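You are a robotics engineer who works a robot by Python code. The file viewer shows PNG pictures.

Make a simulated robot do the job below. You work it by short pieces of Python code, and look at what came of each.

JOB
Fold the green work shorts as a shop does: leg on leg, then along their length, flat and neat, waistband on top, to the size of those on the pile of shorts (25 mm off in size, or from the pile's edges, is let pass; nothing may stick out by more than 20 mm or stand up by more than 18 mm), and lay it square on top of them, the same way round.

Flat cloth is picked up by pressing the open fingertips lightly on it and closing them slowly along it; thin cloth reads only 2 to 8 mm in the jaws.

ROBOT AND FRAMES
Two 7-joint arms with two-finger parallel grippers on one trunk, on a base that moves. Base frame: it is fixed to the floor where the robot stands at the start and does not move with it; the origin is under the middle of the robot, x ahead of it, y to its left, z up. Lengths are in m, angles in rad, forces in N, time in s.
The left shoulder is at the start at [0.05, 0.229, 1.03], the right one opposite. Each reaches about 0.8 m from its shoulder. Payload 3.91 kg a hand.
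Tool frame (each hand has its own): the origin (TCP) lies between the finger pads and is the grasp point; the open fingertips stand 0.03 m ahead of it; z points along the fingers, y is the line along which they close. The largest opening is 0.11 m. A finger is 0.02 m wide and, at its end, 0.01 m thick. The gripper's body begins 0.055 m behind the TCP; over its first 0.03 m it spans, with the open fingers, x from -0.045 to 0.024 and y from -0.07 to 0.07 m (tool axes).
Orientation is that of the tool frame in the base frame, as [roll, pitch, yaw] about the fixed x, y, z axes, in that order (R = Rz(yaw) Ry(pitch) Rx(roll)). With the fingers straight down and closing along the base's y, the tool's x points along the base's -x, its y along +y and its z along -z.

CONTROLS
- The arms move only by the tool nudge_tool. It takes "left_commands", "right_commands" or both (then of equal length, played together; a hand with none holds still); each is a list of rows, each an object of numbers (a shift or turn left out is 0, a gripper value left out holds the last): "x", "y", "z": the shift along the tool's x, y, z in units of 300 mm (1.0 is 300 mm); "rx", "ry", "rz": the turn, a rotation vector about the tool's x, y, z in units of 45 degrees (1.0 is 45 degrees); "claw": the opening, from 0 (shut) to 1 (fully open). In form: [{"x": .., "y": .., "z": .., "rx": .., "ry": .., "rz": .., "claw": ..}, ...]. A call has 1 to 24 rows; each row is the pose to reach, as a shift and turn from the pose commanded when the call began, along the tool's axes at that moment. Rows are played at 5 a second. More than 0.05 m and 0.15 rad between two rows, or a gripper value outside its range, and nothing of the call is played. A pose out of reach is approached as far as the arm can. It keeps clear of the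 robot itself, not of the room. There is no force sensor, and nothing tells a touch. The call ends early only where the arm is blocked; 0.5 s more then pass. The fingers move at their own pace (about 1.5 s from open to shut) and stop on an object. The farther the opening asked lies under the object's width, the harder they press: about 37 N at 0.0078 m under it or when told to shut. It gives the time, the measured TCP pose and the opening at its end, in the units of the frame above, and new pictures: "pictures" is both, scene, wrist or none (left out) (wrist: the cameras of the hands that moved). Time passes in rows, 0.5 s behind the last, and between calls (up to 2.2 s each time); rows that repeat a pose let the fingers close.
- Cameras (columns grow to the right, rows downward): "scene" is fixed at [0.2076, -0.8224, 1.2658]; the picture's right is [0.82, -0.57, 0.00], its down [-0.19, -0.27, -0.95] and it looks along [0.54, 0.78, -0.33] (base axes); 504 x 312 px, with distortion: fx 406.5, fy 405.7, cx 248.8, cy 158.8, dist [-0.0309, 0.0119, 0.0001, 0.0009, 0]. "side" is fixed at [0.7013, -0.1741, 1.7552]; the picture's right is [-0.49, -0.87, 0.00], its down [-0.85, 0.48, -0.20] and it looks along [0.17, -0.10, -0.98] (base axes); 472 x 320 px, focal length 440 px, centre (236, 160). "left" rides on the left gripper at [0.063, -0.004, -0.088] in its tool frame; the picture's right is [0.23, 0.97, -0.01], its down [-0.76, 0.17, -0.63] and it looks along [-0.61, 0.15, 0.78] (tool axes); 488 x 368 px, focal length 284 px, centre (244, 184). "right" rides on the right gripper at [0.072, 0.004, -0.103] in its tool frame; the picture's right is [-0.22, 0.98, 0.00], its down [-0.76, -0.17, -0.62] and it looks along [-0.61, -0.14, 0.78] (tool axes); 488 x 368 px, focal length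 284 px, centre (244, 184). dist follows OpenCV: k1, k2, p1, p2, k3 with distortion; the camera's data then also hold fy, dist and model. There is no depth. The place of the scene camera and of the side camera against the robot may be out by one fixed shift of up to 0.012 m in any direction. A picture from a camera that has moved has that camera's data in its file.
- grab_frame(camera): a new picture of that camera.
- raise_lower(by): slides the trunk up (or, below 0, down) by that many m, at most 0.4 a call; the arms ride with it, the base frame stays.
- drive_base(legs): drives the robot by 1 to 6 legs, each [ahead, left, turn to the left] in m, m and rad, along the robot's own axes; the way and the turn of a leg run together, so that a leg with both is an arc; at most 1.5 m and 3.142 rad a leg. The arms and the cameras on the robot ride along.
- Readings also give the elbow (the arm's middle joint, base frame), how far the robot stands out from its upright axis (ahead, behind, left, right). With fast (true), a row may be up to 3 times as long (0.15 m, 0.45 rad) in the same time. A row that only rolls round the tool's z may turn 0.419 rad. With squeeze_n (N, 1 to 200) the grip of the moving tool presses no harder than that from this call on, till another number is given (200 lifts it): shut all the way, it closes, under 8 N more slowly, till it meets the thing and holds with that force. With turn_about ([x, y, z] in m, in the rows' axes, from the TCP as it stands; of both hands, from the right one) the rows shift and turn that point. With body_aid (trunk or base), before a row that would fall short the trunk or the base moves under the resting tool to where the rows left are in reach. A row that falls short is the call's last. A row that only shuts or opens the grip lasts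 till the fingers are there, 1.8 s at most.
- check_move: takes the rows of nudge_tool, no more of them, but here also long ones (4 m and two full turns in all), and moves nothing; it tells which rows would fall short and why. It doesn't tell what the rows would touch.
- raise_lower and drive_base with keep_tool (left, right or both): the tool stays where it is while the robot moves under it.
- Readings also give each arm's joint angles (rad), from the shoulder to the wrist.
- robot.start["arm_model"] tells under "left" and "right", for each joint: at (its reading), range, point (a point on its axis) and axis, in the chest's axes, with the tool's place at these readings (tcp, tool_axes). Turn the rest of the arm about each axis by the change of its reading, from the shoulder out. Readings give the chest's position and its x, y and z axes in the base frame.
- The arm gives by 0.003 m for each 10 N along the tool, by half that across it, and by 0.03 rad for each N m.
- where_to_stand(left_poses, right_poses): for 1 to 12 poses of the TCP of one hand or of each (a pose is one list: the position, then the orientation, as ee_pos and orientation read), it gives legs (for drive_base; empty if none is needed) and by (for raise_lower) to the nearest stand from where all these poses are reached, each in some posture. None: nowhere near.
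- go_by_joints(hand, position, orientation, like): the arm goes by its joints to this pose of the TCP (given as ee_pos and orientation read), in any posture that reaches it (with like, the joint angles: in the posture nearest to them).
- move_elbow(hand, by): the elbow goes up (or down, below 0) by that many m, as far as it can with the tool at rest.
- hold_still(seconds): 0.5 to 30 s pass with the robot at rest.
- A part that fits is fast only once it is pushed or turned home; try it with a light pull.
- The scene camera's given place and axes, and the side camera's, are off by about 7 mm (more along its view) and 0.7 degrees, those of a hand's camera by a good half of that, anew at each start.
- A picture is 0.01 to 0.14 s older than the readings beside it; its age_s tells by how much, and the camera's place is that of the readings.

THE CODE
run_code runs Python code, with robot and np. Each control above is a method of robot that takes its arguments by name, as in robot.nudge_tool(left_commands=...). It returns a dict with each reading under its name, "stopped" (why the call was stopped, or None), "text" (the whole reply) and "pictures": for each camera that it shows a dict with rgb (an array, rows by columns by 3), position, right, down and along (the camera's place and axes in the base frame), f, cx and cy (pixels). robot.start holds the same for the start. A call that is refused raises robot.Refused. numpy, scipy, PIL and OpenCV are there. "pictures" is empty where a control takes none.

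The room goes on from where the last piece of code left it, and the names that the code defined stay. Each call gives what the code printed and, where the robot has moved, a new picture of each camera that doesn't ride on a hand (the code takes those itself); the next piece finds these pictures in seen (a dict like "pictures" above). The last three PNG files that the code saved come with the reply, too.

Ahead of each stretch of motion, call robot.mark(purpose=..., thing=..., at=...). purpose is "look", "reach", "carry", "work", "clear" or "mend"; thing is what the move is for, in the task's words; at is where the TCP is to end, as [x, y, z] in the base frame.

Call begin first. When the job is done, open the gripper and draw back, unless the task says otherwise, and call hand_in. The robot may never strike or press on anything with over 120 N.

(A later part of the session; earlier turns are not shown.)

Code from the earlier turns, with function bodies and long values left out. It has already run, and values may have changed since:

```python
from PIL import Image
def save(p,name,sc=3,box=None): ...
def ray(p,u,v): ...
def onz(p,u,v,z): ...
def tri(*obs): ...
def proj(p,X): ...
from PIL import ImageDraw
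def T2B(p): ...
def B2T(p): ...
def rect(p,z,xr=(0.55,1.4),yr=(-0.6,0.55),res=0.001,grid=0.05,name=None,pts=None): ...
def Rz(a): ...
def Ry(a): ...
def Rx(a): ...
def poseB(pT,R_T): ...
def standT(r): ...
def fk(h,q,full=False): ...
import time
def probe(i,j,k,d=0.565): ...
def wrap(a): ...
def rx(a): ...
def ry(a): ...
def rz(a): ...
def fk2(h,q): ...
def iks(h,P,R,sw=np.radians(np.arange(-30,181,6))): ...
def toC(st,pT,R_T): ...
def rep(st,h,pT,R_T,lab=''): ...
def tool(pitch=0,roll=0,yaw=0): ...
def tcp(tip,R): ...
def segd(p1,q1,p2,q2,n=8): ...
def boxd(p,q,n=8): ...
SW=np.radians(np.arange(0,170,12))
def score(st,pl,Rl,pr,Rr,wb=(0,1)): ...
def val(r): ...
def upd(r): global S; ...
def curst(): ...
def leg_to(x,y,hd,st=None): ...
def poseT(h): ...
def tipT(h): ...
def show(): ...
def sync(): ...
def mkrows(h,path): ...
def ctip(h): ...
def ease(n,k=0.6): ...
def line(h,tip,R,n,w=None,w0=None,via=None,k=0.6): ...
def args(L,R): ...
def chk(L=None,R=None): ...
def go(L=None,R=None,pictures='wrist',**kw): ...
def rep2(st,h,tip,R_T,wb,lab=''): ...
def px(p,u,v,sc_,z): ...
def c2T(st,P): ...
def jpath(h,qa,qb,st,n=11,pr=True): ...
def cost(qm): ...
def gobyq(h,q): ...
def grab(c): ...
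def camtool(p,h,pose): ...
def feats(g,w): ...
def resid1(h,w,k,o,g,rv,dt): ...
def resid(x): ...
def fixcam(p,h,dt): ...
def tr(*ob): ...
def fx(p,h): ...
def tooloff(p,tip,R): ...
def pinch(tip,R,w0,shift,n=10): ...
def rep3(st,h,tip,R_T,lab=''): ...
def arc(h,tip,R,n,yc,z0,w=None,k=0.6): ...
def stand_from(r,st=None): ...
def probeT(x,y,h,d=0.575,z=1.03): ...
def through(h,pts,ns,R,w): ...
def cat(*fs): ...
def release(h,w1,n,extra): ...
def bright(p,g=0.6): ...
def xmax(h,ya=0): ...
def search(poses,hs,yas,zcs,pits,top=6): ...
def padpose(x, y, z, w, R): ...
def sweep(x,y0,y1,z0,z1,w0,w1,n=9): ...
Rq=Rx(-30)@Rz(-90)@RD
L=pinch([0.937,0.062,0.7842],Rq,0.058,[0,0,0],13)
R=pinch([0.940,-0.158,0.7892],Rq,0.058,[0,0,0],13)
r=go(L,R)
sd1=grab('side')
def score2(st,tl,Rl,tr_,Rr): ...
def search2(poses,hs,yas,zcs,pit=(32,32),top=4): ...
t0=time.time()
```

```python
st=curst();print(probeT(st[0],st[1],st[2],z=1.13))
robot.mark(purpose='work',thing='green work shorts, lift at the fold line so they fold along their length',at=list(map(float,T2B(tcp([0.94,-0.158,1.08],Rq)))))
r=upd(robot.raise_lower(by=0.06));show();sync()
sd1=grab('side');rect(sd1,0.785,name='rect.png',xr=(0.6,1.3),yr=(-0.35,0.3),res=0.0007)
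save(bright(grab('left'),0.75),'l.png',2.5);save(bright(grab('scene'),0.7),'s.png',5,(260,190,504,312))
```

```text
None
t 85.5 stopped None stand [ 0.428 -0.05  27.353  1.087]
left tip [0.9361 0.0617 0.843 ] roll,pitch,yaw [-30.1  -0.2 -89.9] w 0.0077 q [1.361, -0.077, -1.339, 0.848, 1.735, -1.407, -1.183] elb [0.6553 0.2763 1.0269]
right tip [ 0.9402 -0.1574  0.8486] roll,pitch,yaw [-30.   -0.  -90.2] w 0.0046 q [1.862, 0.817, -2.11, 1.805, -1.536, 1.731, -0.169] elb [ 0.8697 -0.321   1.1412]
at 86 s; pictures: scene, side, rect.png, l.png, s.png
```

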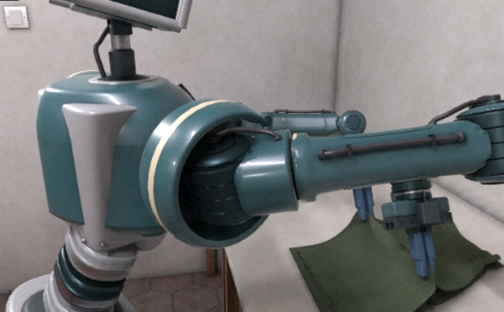

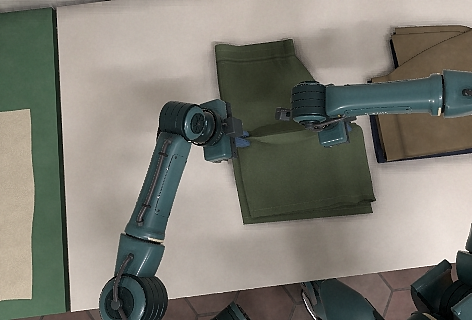

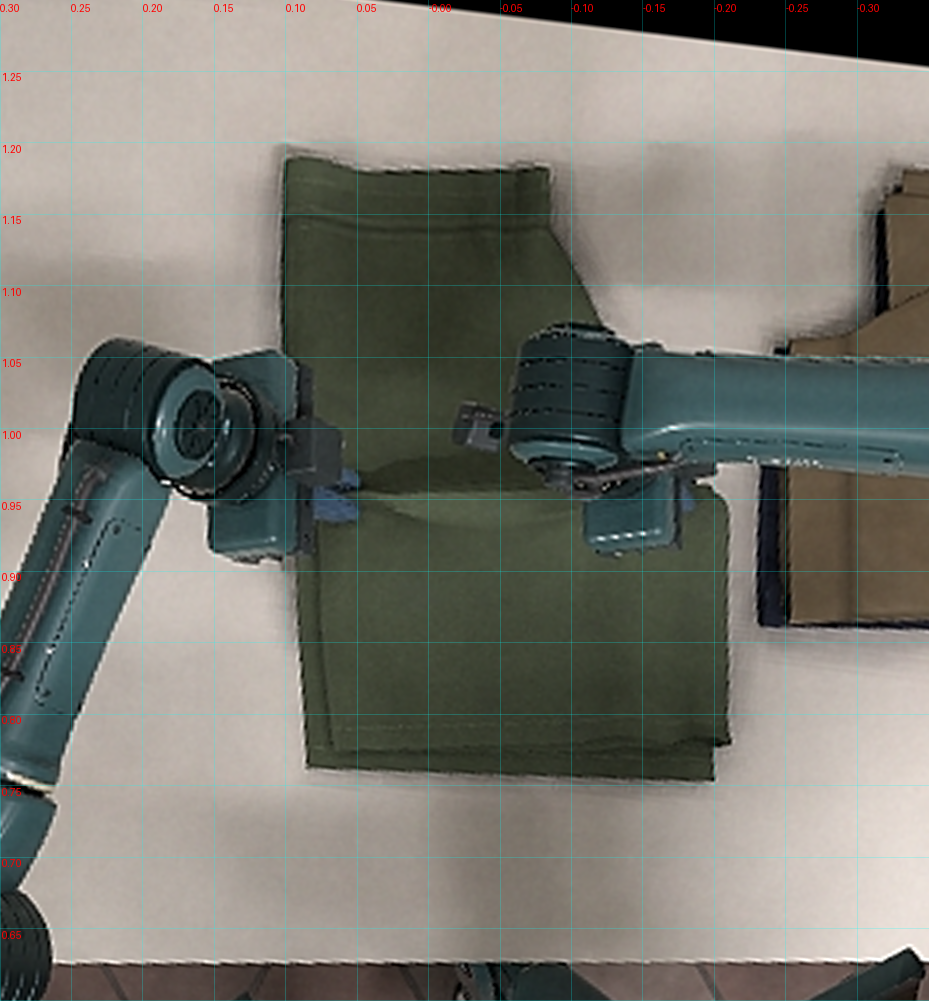

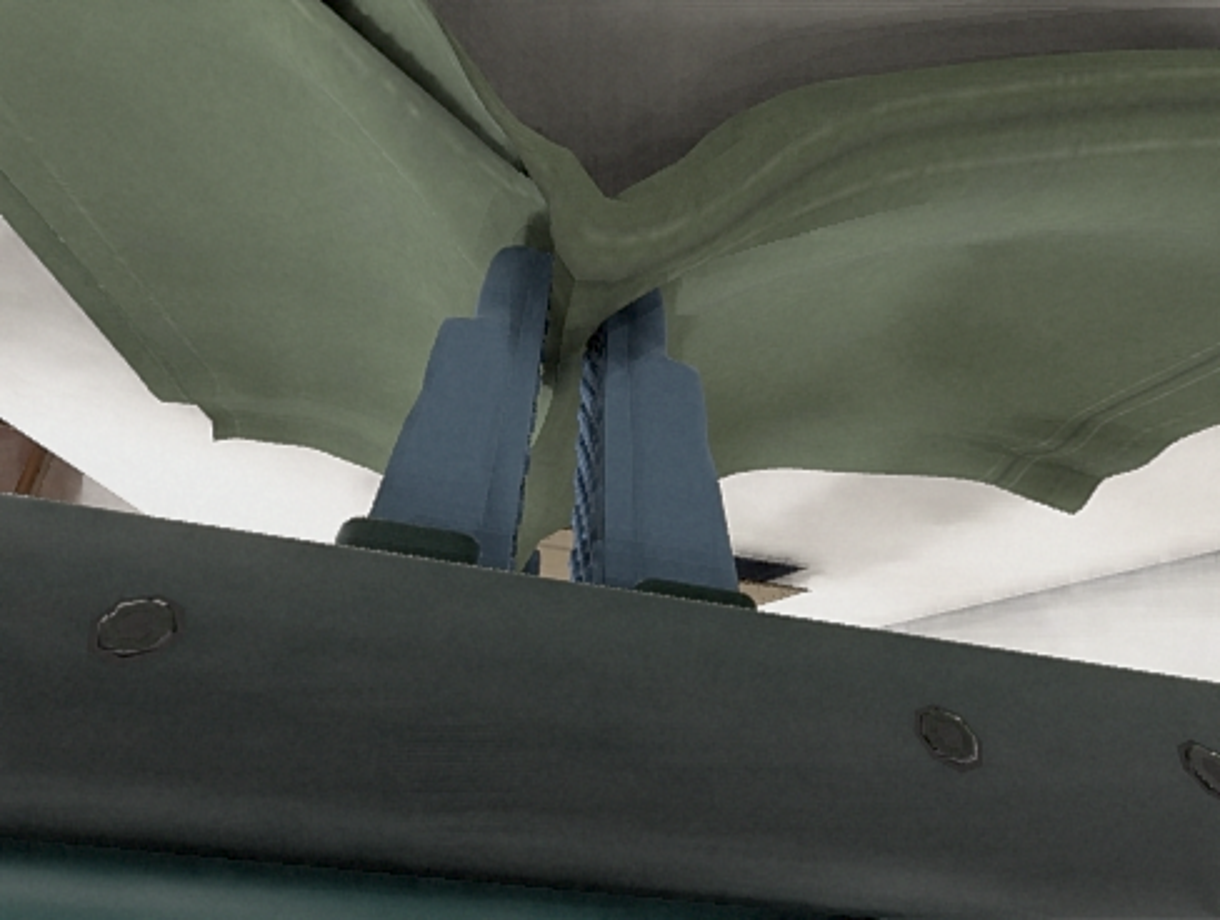

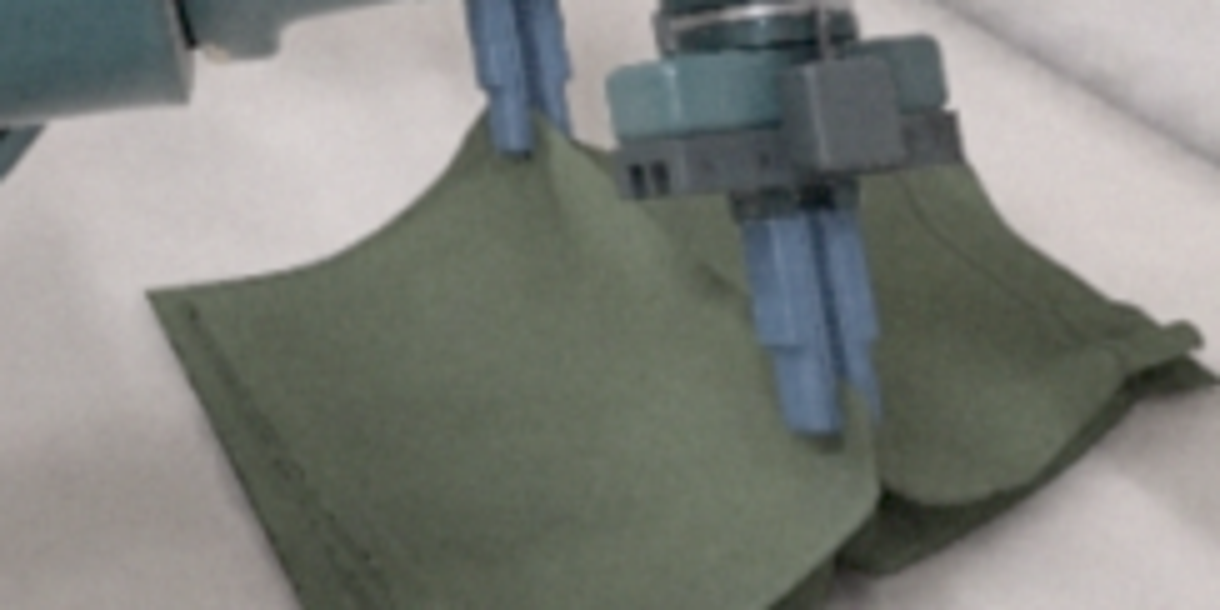

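```python
scn=grab('scene');rw=grab('right')
im=Image.fromarray(bright(scn,0.6)).crop((380,230,504,312)).resize((1240,820),Image.BICUBIC);d=ImageDraw.Draw(im)
for X,c in [((0.94,-0.158,0.8486),'red'),((0.94,-0.175,0.78),'yellow'),((0.94,-0.175,0.80),'cyan'),((0.94,-0.175,0.82),'magenta'),((1.0,-0.16,0.78),'yellow'),((1.05,-0.14,0.78),'yellow'),((0.9,-0.195,0.78),'yellow')]:
    u,v=proj(scn,T2B(X));u=(u+.5-380)*10;v=(v+.5-230)*10;d.ellipse([u-5,v-5,u+5,v+5],fill=c)
im.save('s.png');save(bright(rw,0.7),'r.png',2.5)
```

```text
at 86 s; pictures: s.png, r.png
```

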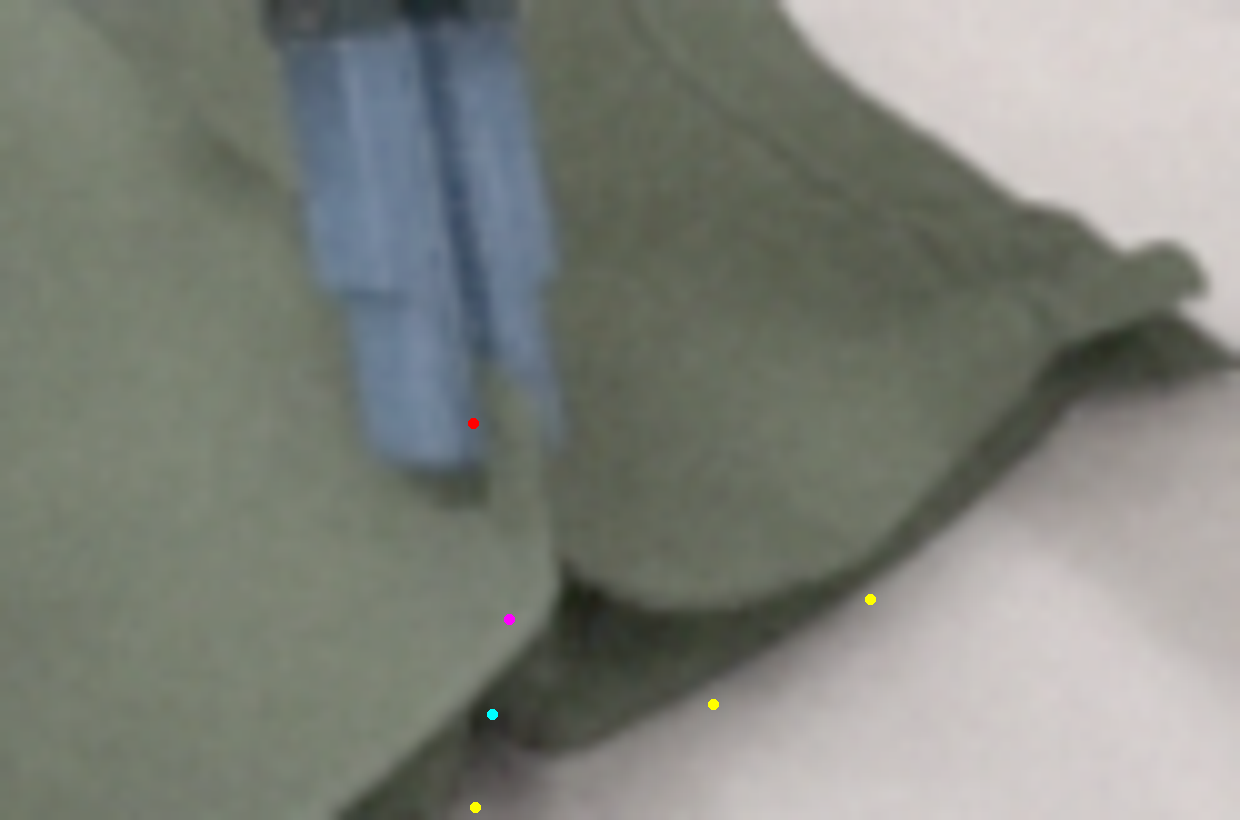

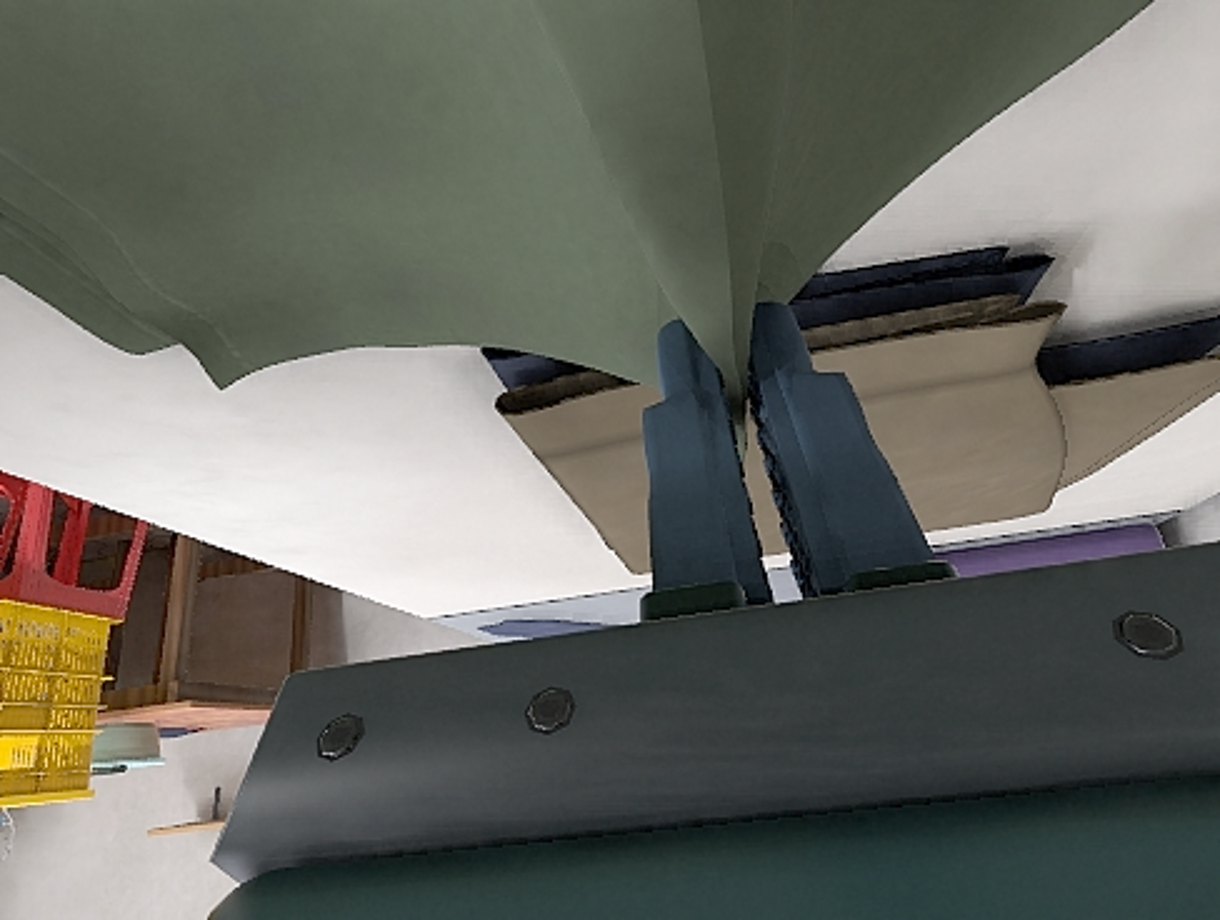

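```python
robot.mark(purpose='mend',thing='green work shorts, grip the outer end of the fold line anew',at=list(map(float,T2B(tcp([0.94,-0.155,0.792],Rq)))))
L=line('left',[0.936,0.062,0.790],Rq,6,w=0);L+=[L[-1]]*8
R=cat(lambda:('right',line('right',[0.94,-0.157,0.812],Rq,4,w=0)),lambda:('right',line('right',[0.94,-0.155,0.817],Rq,6,w=0.094,w0=0.01,k=0)),lambda:('right',line('right',[0.94,-0.155,0.789],Rq,4,w=0.094,k=0.9)))
c=chk(L,R)
if 'every row' in c['text']:
    r=go(L,R)
    sd1=grab('side');rect(sd1,0.785,name='rect.png',xr=(0.6,1.3),yr=(-0.35,0.3),res=0.0007)
    save(bright(r['pictures']['right'],0.75),'r.png',2.5);save(bright(r['pictures']['left'],0.75),'l.png',2.5)
```

```text
every row is in reach
t 89.5 stopped None stand [ 0.427 -0.05  27.347  1.087]
left tip [0.9361 0.0621 0.792 ] roll,pitch,yaw [-29.8   0.4 -90.3] w 0.0077 q [1.276, -0.098, -1.358, 0.789, 1.684, -1.344, -1.255] elb [0.6515 0.2672 1.002 ]
right tip [ 0.9406 -0.1547  0.7939] roll,pitch,yaw [-30.3   1.  -90.2] w 0.0945 q [1.74, 0.777, -2.136, 1.761, -1.621, 1.634, -0.134] elb [ 0.8766 -0.3062  1.1159]
left meas-cmd mm [0.1 0.1 2. ]
right meas-cmd mm [0.6 0.3 4.9]
["left joints allow a turn about the tool's z of: [1.745, -4.189]", "right joints allow a turn about the tool's z of: [3.142, -2.793]"]
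at 89 s; pictures: scene, side, rect.png, r.png, l.png
```

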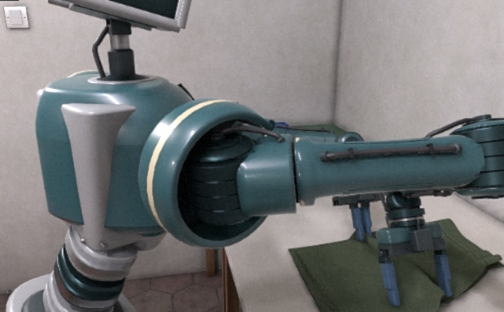

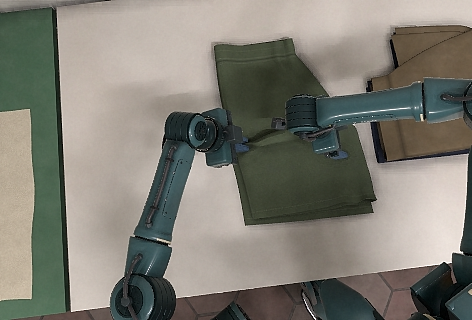

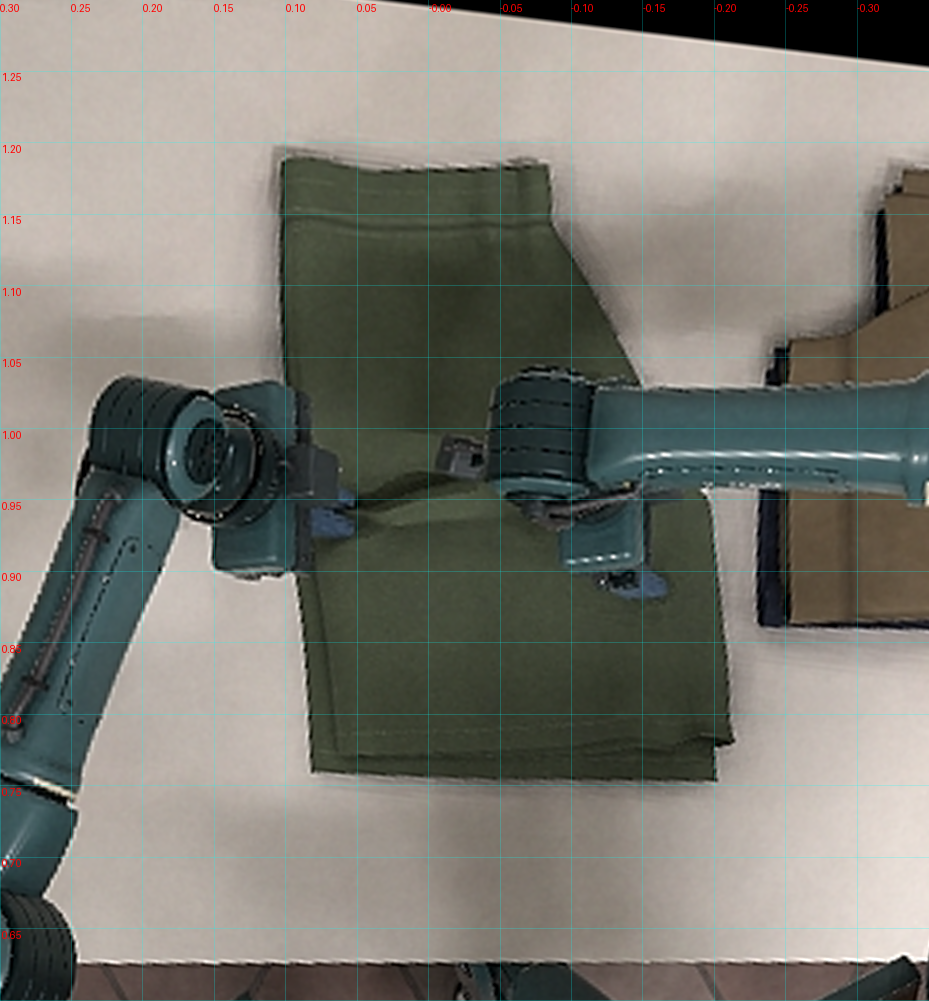

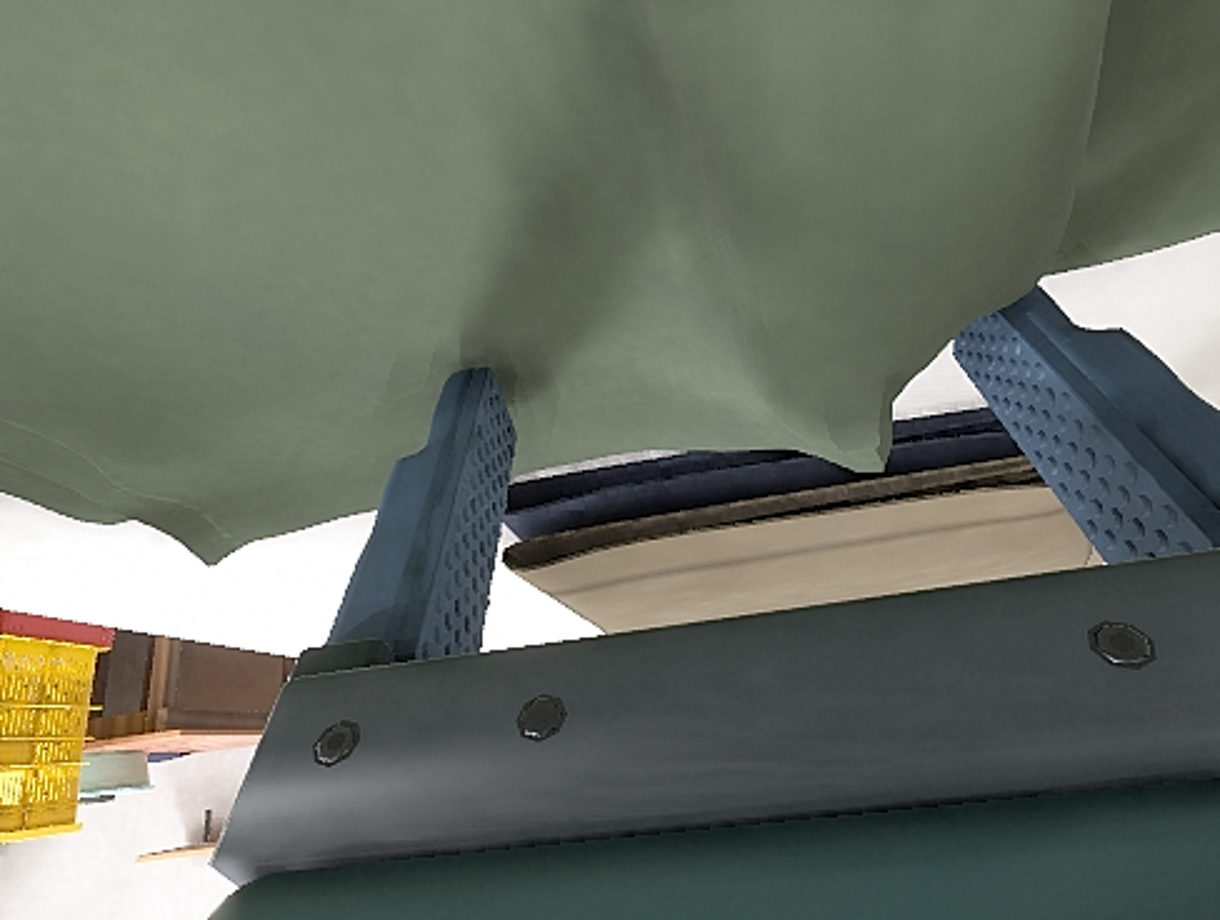

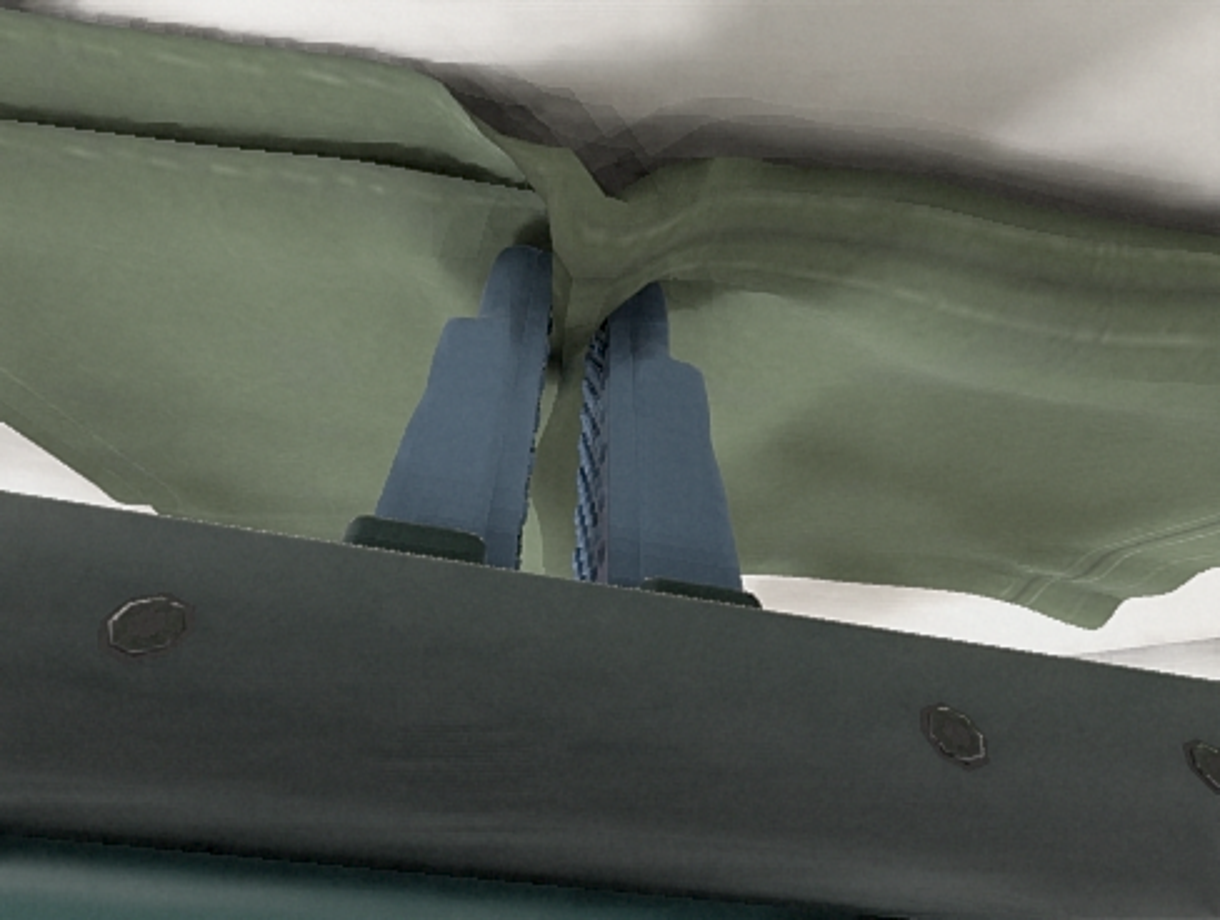

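```python
scn=grab('scene')
save(bright(scn,0.55),'s.png',10,(370,240,490,312))
```

```text
at 89 s; pictures: s.png
```

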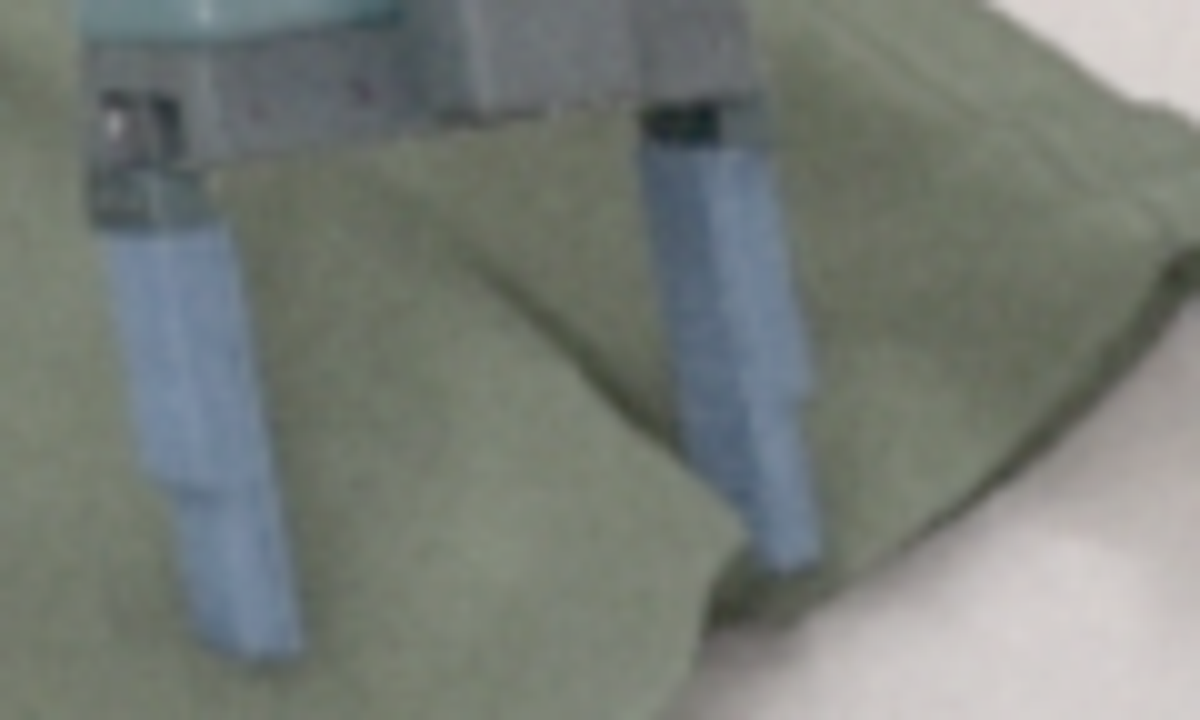

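```python
Rq2=Ry(-1.0)@Rq
b=np.array([0.9405,-0.155,0])
R=[(b+[0,0,0.7975],Rq2,0.094)]+[(b+[0,0,0.7975+0.0003*i],Rq2,w) for i,w in enumerate([0.08,0.066,0.052,0.052])]
R+=[(b+[0,0,0.792],Rq2,0.052),(b+[0,0,0.7875],Rq2,0.052)]
R+=[(b+[0,0.0002*i,0.7875],Rq2,0.052*(1-i/12)) for i in range(1,13)]
R+=[R[-1]]
r=go(None,R)
sd1=grab('side');rect(sd1,0.785,name='rect.png',xr=(0.6,1.3),yr=(-0.35,0.3),res=0.0007)
save(bright(r['pictures']['right'],0.75),'r.png',2.5);save(bright(grab('scene'),0.55),'s.png',10,(370,240,490,312))
```

```text
t 94.7 stopped None stand [ 0.427 -0.05  27.353  1.087]
left tip [0.9358 0.0624 0.7916] roll,pitch,yaw [-29.8   0.3 -90.3] w 0.0077 q [1.276, -0.096, -1.358, 0.794, 1.684, -1.344, -1.253] elb [0.6507 0.2679 1.001 ]
right tip [ 0.941  -0.1525  0.7927] roll,pitch,yaw [-30.4   1.3 -90.4] w 0.0101 q [1.733, 0.771, -2.129, 1.759, -1.628, 1.635, -0.127] elb [ 0.8779 -0.3046  1.114 ]
left meas-cmd mm [-0.2  0.4  1.6]
right meas-cmd mm [0.5 0.1 5.2]
["right joints allow a turn about the tool's z of: [3.142, -2.793]"]
at 95 s; pictures: scene, side, rect.png, r.png, s.png
```

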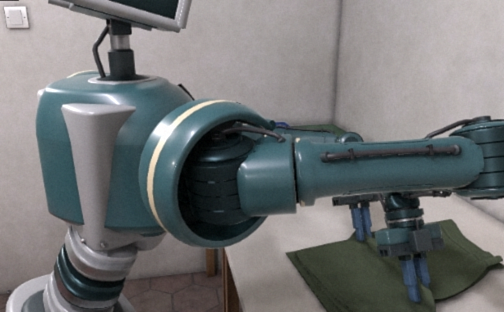

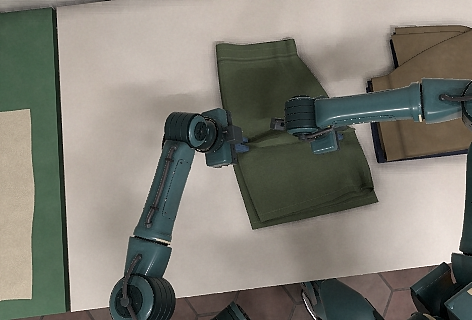

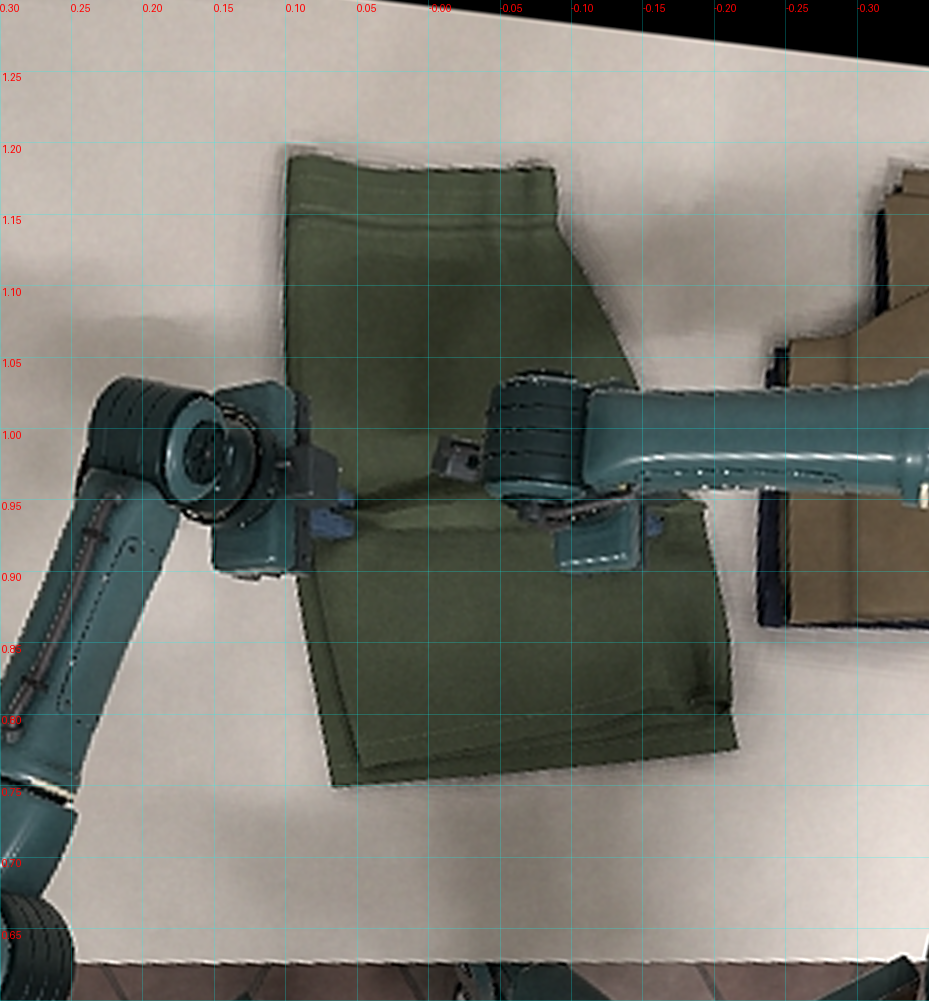

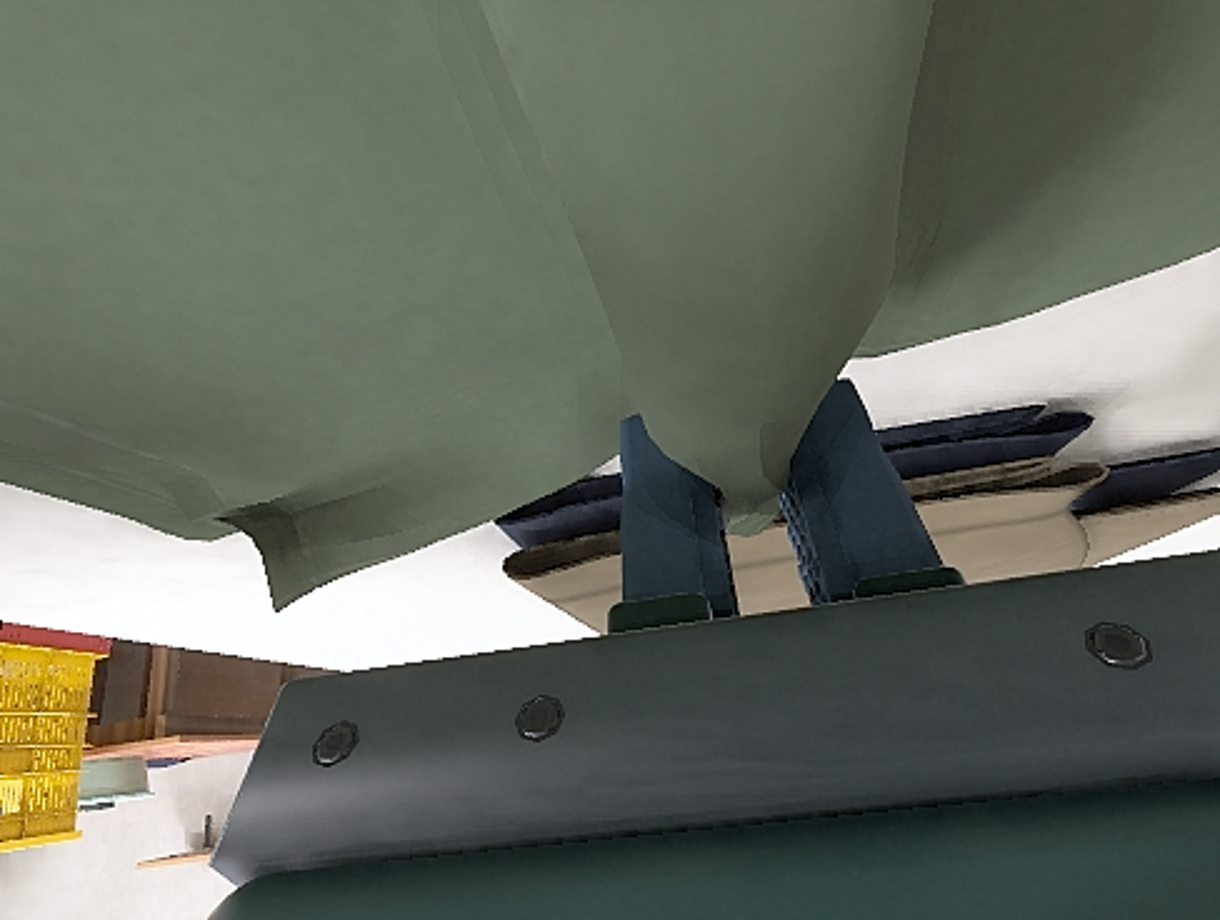

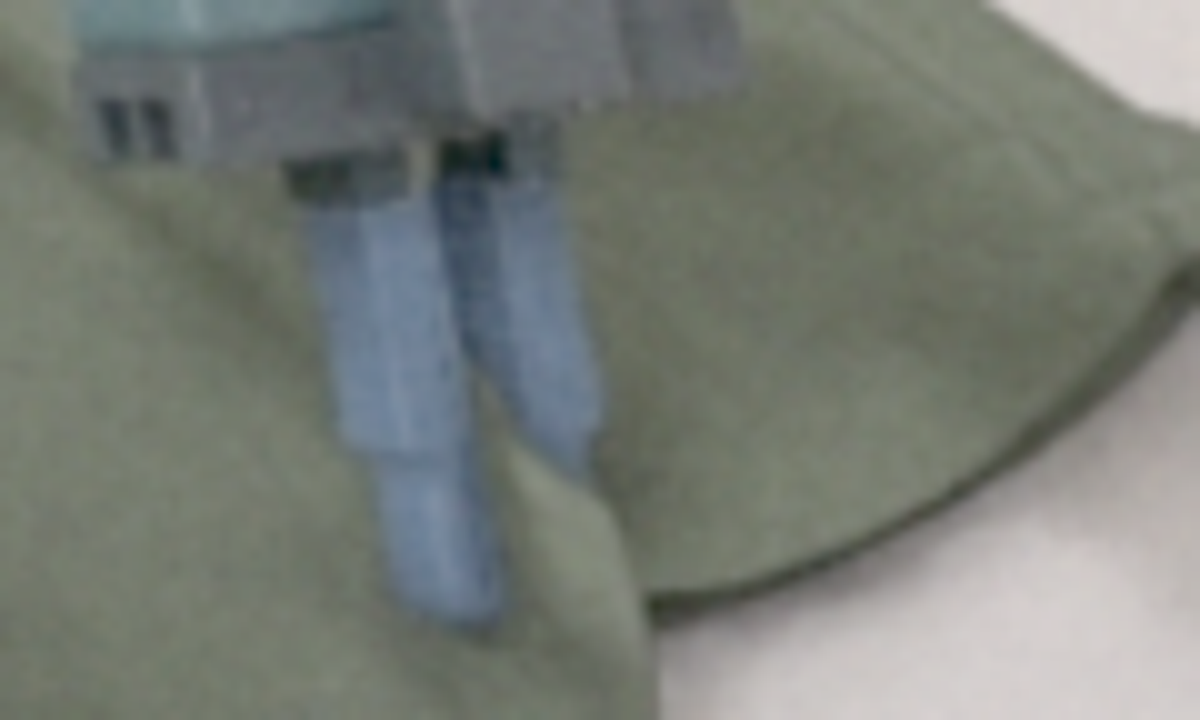

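```python
robot.mark(purpose='mend',thing='green work shorts, square the fold line at its inner end',at=list(map(float,T2B(tcp([0.936,0.06,0.787],Rq)))))
def P(x,y,z,w): return (np.array([x,y,z]),Rq,w)
L=[P(0.936,0.062,0.796,0),P(0.9345,0.062,0.798,0.022),P(0.933,0.061,0.799,0.035),P(0.9315,0.06,0.7985,0.047),P(0.9315,0.06,0.796,0.047),P(0.9315,0.06,0.789,0.047),P(0.9315,0.06,0.783,0.047)]
L+=[P(0.9315+0.0054*i/12,0.06+0.0001*i,0.783,0.047*(1-i/12)) for i in range(1,13)]
L+=[L[-1]]
r=go(L,None)
sd1=grab('side');rect(sd1,0.785,name='rect.png',xr=(0.6,1.3),yr=(-0.35,0.3),res=0.0007)
save(bright(r['pictures']['left'],0.75),'l.png',2.5)
```

```text
t 106.3 stopped None stand [ 0.427 -0.05  27.353  1.087]
left tip [0.9365 0.061  0.7864] roll,pitch,yaw [-30.1   0.3 -90.3] w 0.0084 q [1.262, -0.108, -1.346, 0.77, 1.672, -1.342, -1.271] elb [0.6515 0.264  0.9982]
right tip [ 0.9407 -0.1525  0.7927] roll,pitch,yaw [-30.2   1.2 -90.4] w 0.0101 q [1.733, 0.773, -2.129, 1.759, -1.628, 1.634, -0.129] elb [ 0.8777 -0.3061  1.114 ]
left meas-cmd mm [-0.4 -0.2  3.4]
right meas-cmd mm [0.2 0.1 5.2]
["left joints allow a turn about the tool's z of: [1.745, -4.189]"]
at 106 s; pictures: scene, side, rect.png, l.png
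```

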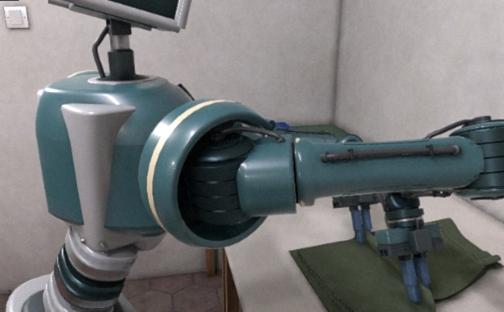

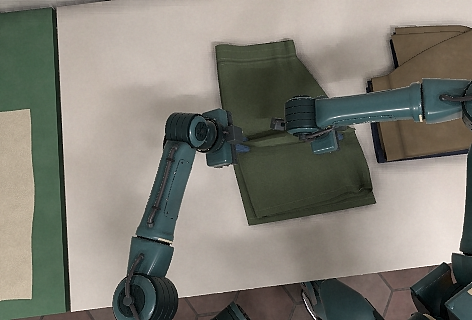

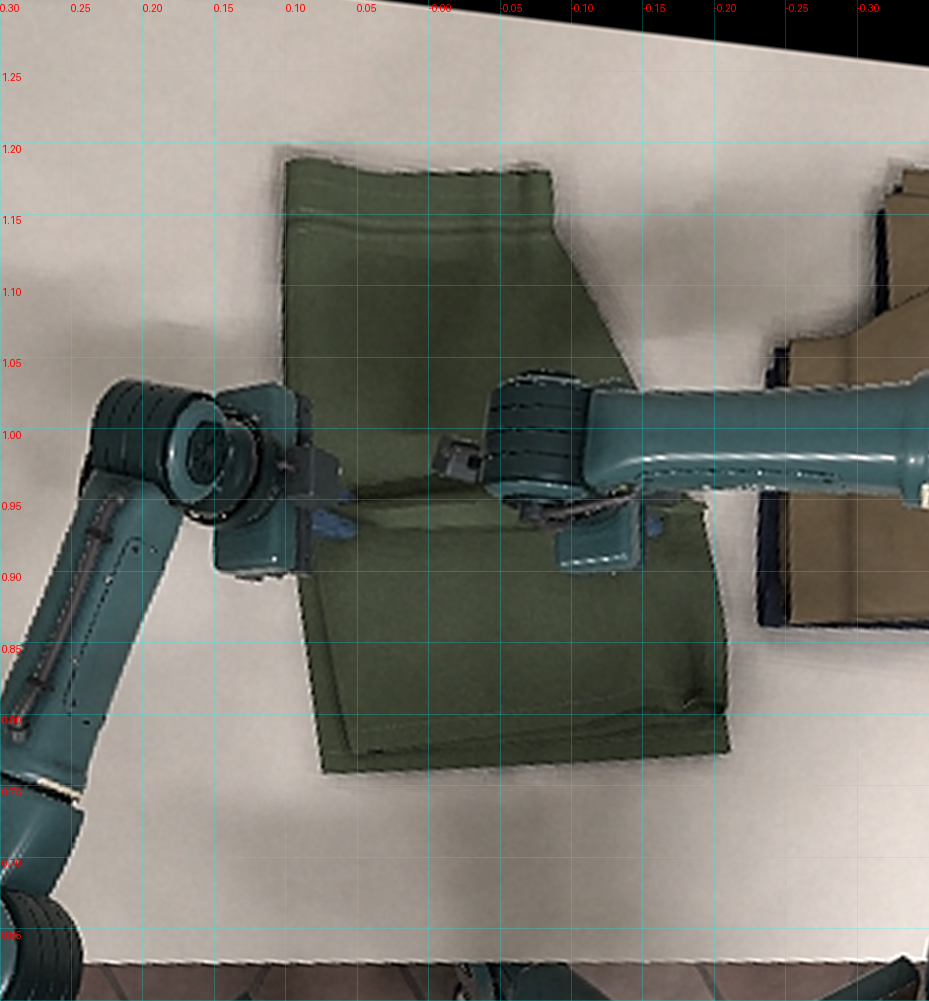

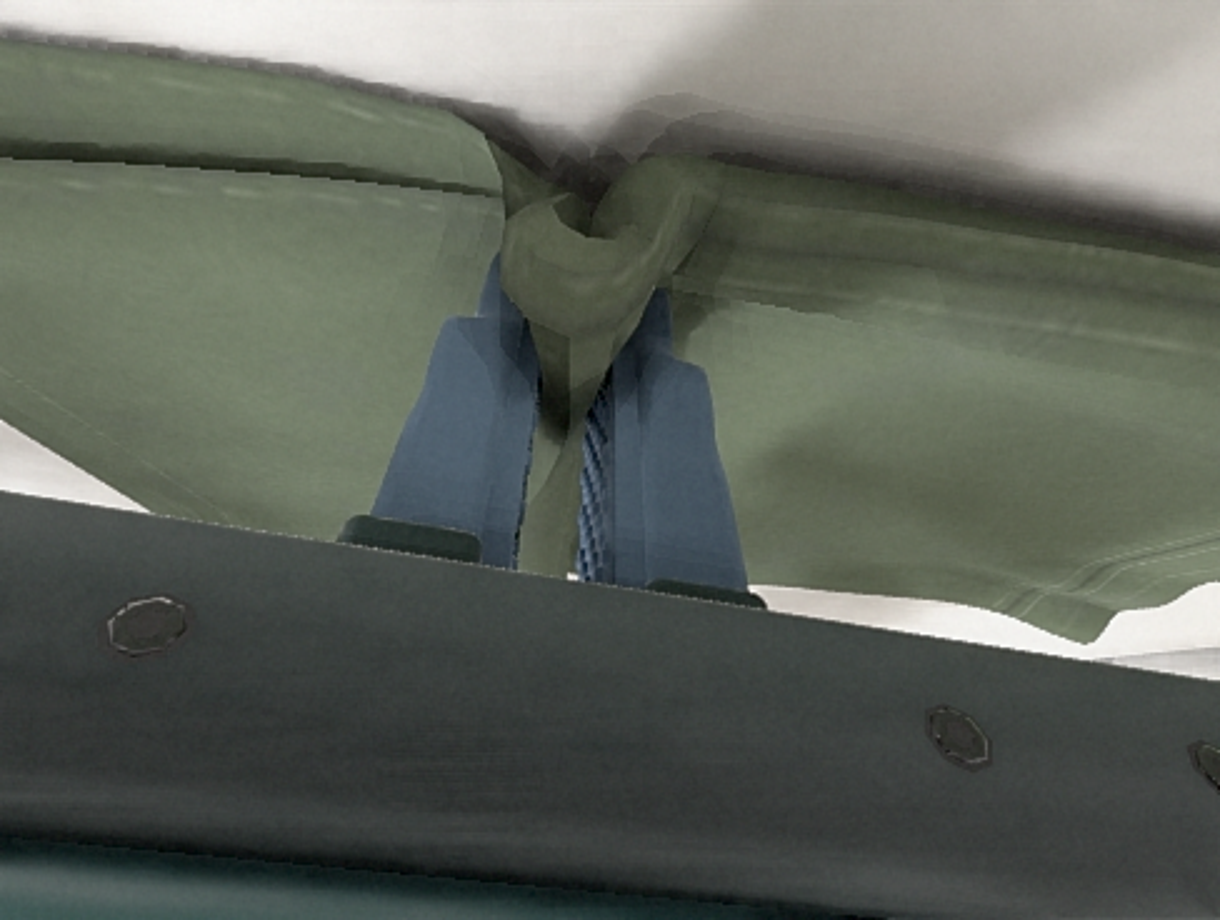

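```python
robot.mark(purpose='work',thing='green work shorts, lift at the fold line so they fold along their length',at=list(map(float,T2B(tcp([0.945,-0.153,1.083],Rq)))))
L=line('left',[0.942,0.061,1.09],Rq,14,w=0)
R=line('right',[0.946,-0.153,1.085],Rq,14,w=0)
c=chk(L,R)
if 'every row' in c['text']:
    r=go(L,R)
    sd1=grab('side');save(sd1,'side.png',2.5)
    save(bright(grab('scene'),0.7),'s.png',4,(230,40,504,312));save(bright(r['pictures']['left'],0.75),'l.png',2)
```

```text
every row is in reach
t 110.0 stopped None stand [ 0.428 -0.05  27.353  1.087]
left tip [0.9416 0.0604 1.0911] roll,pitch,yaw [-30.1   0.2 -90.2] w 0.0084 q [1.85, -0.283, -1.162, 0.394, 1.894, -1.784, -1.201] elb [0.6623 0.2122 1.176 ]
right tip [ 0.946  -0.1531  1.0855] roll,pitch,yaw [-30.    0.2 -89.9] w 0.0098 q [2.456, 0.668, -2.244, 1.6, -1.145, 2.009, -0.457] elb [ 0.8111 -0.3129  1.275 ]
left meas-cmd mm [-0.4 -0.6  1.1]
right meas-cmd mm [ 0.  -0.1  0.5]
["left joints allow a turn about the tool's z of: [1.745, -4.189]", "right joints allow a turn about the tool's z of: [3.491, -2.443]"]
at 111 s; pictures: scene, side, side.png, s.png, l.png
```

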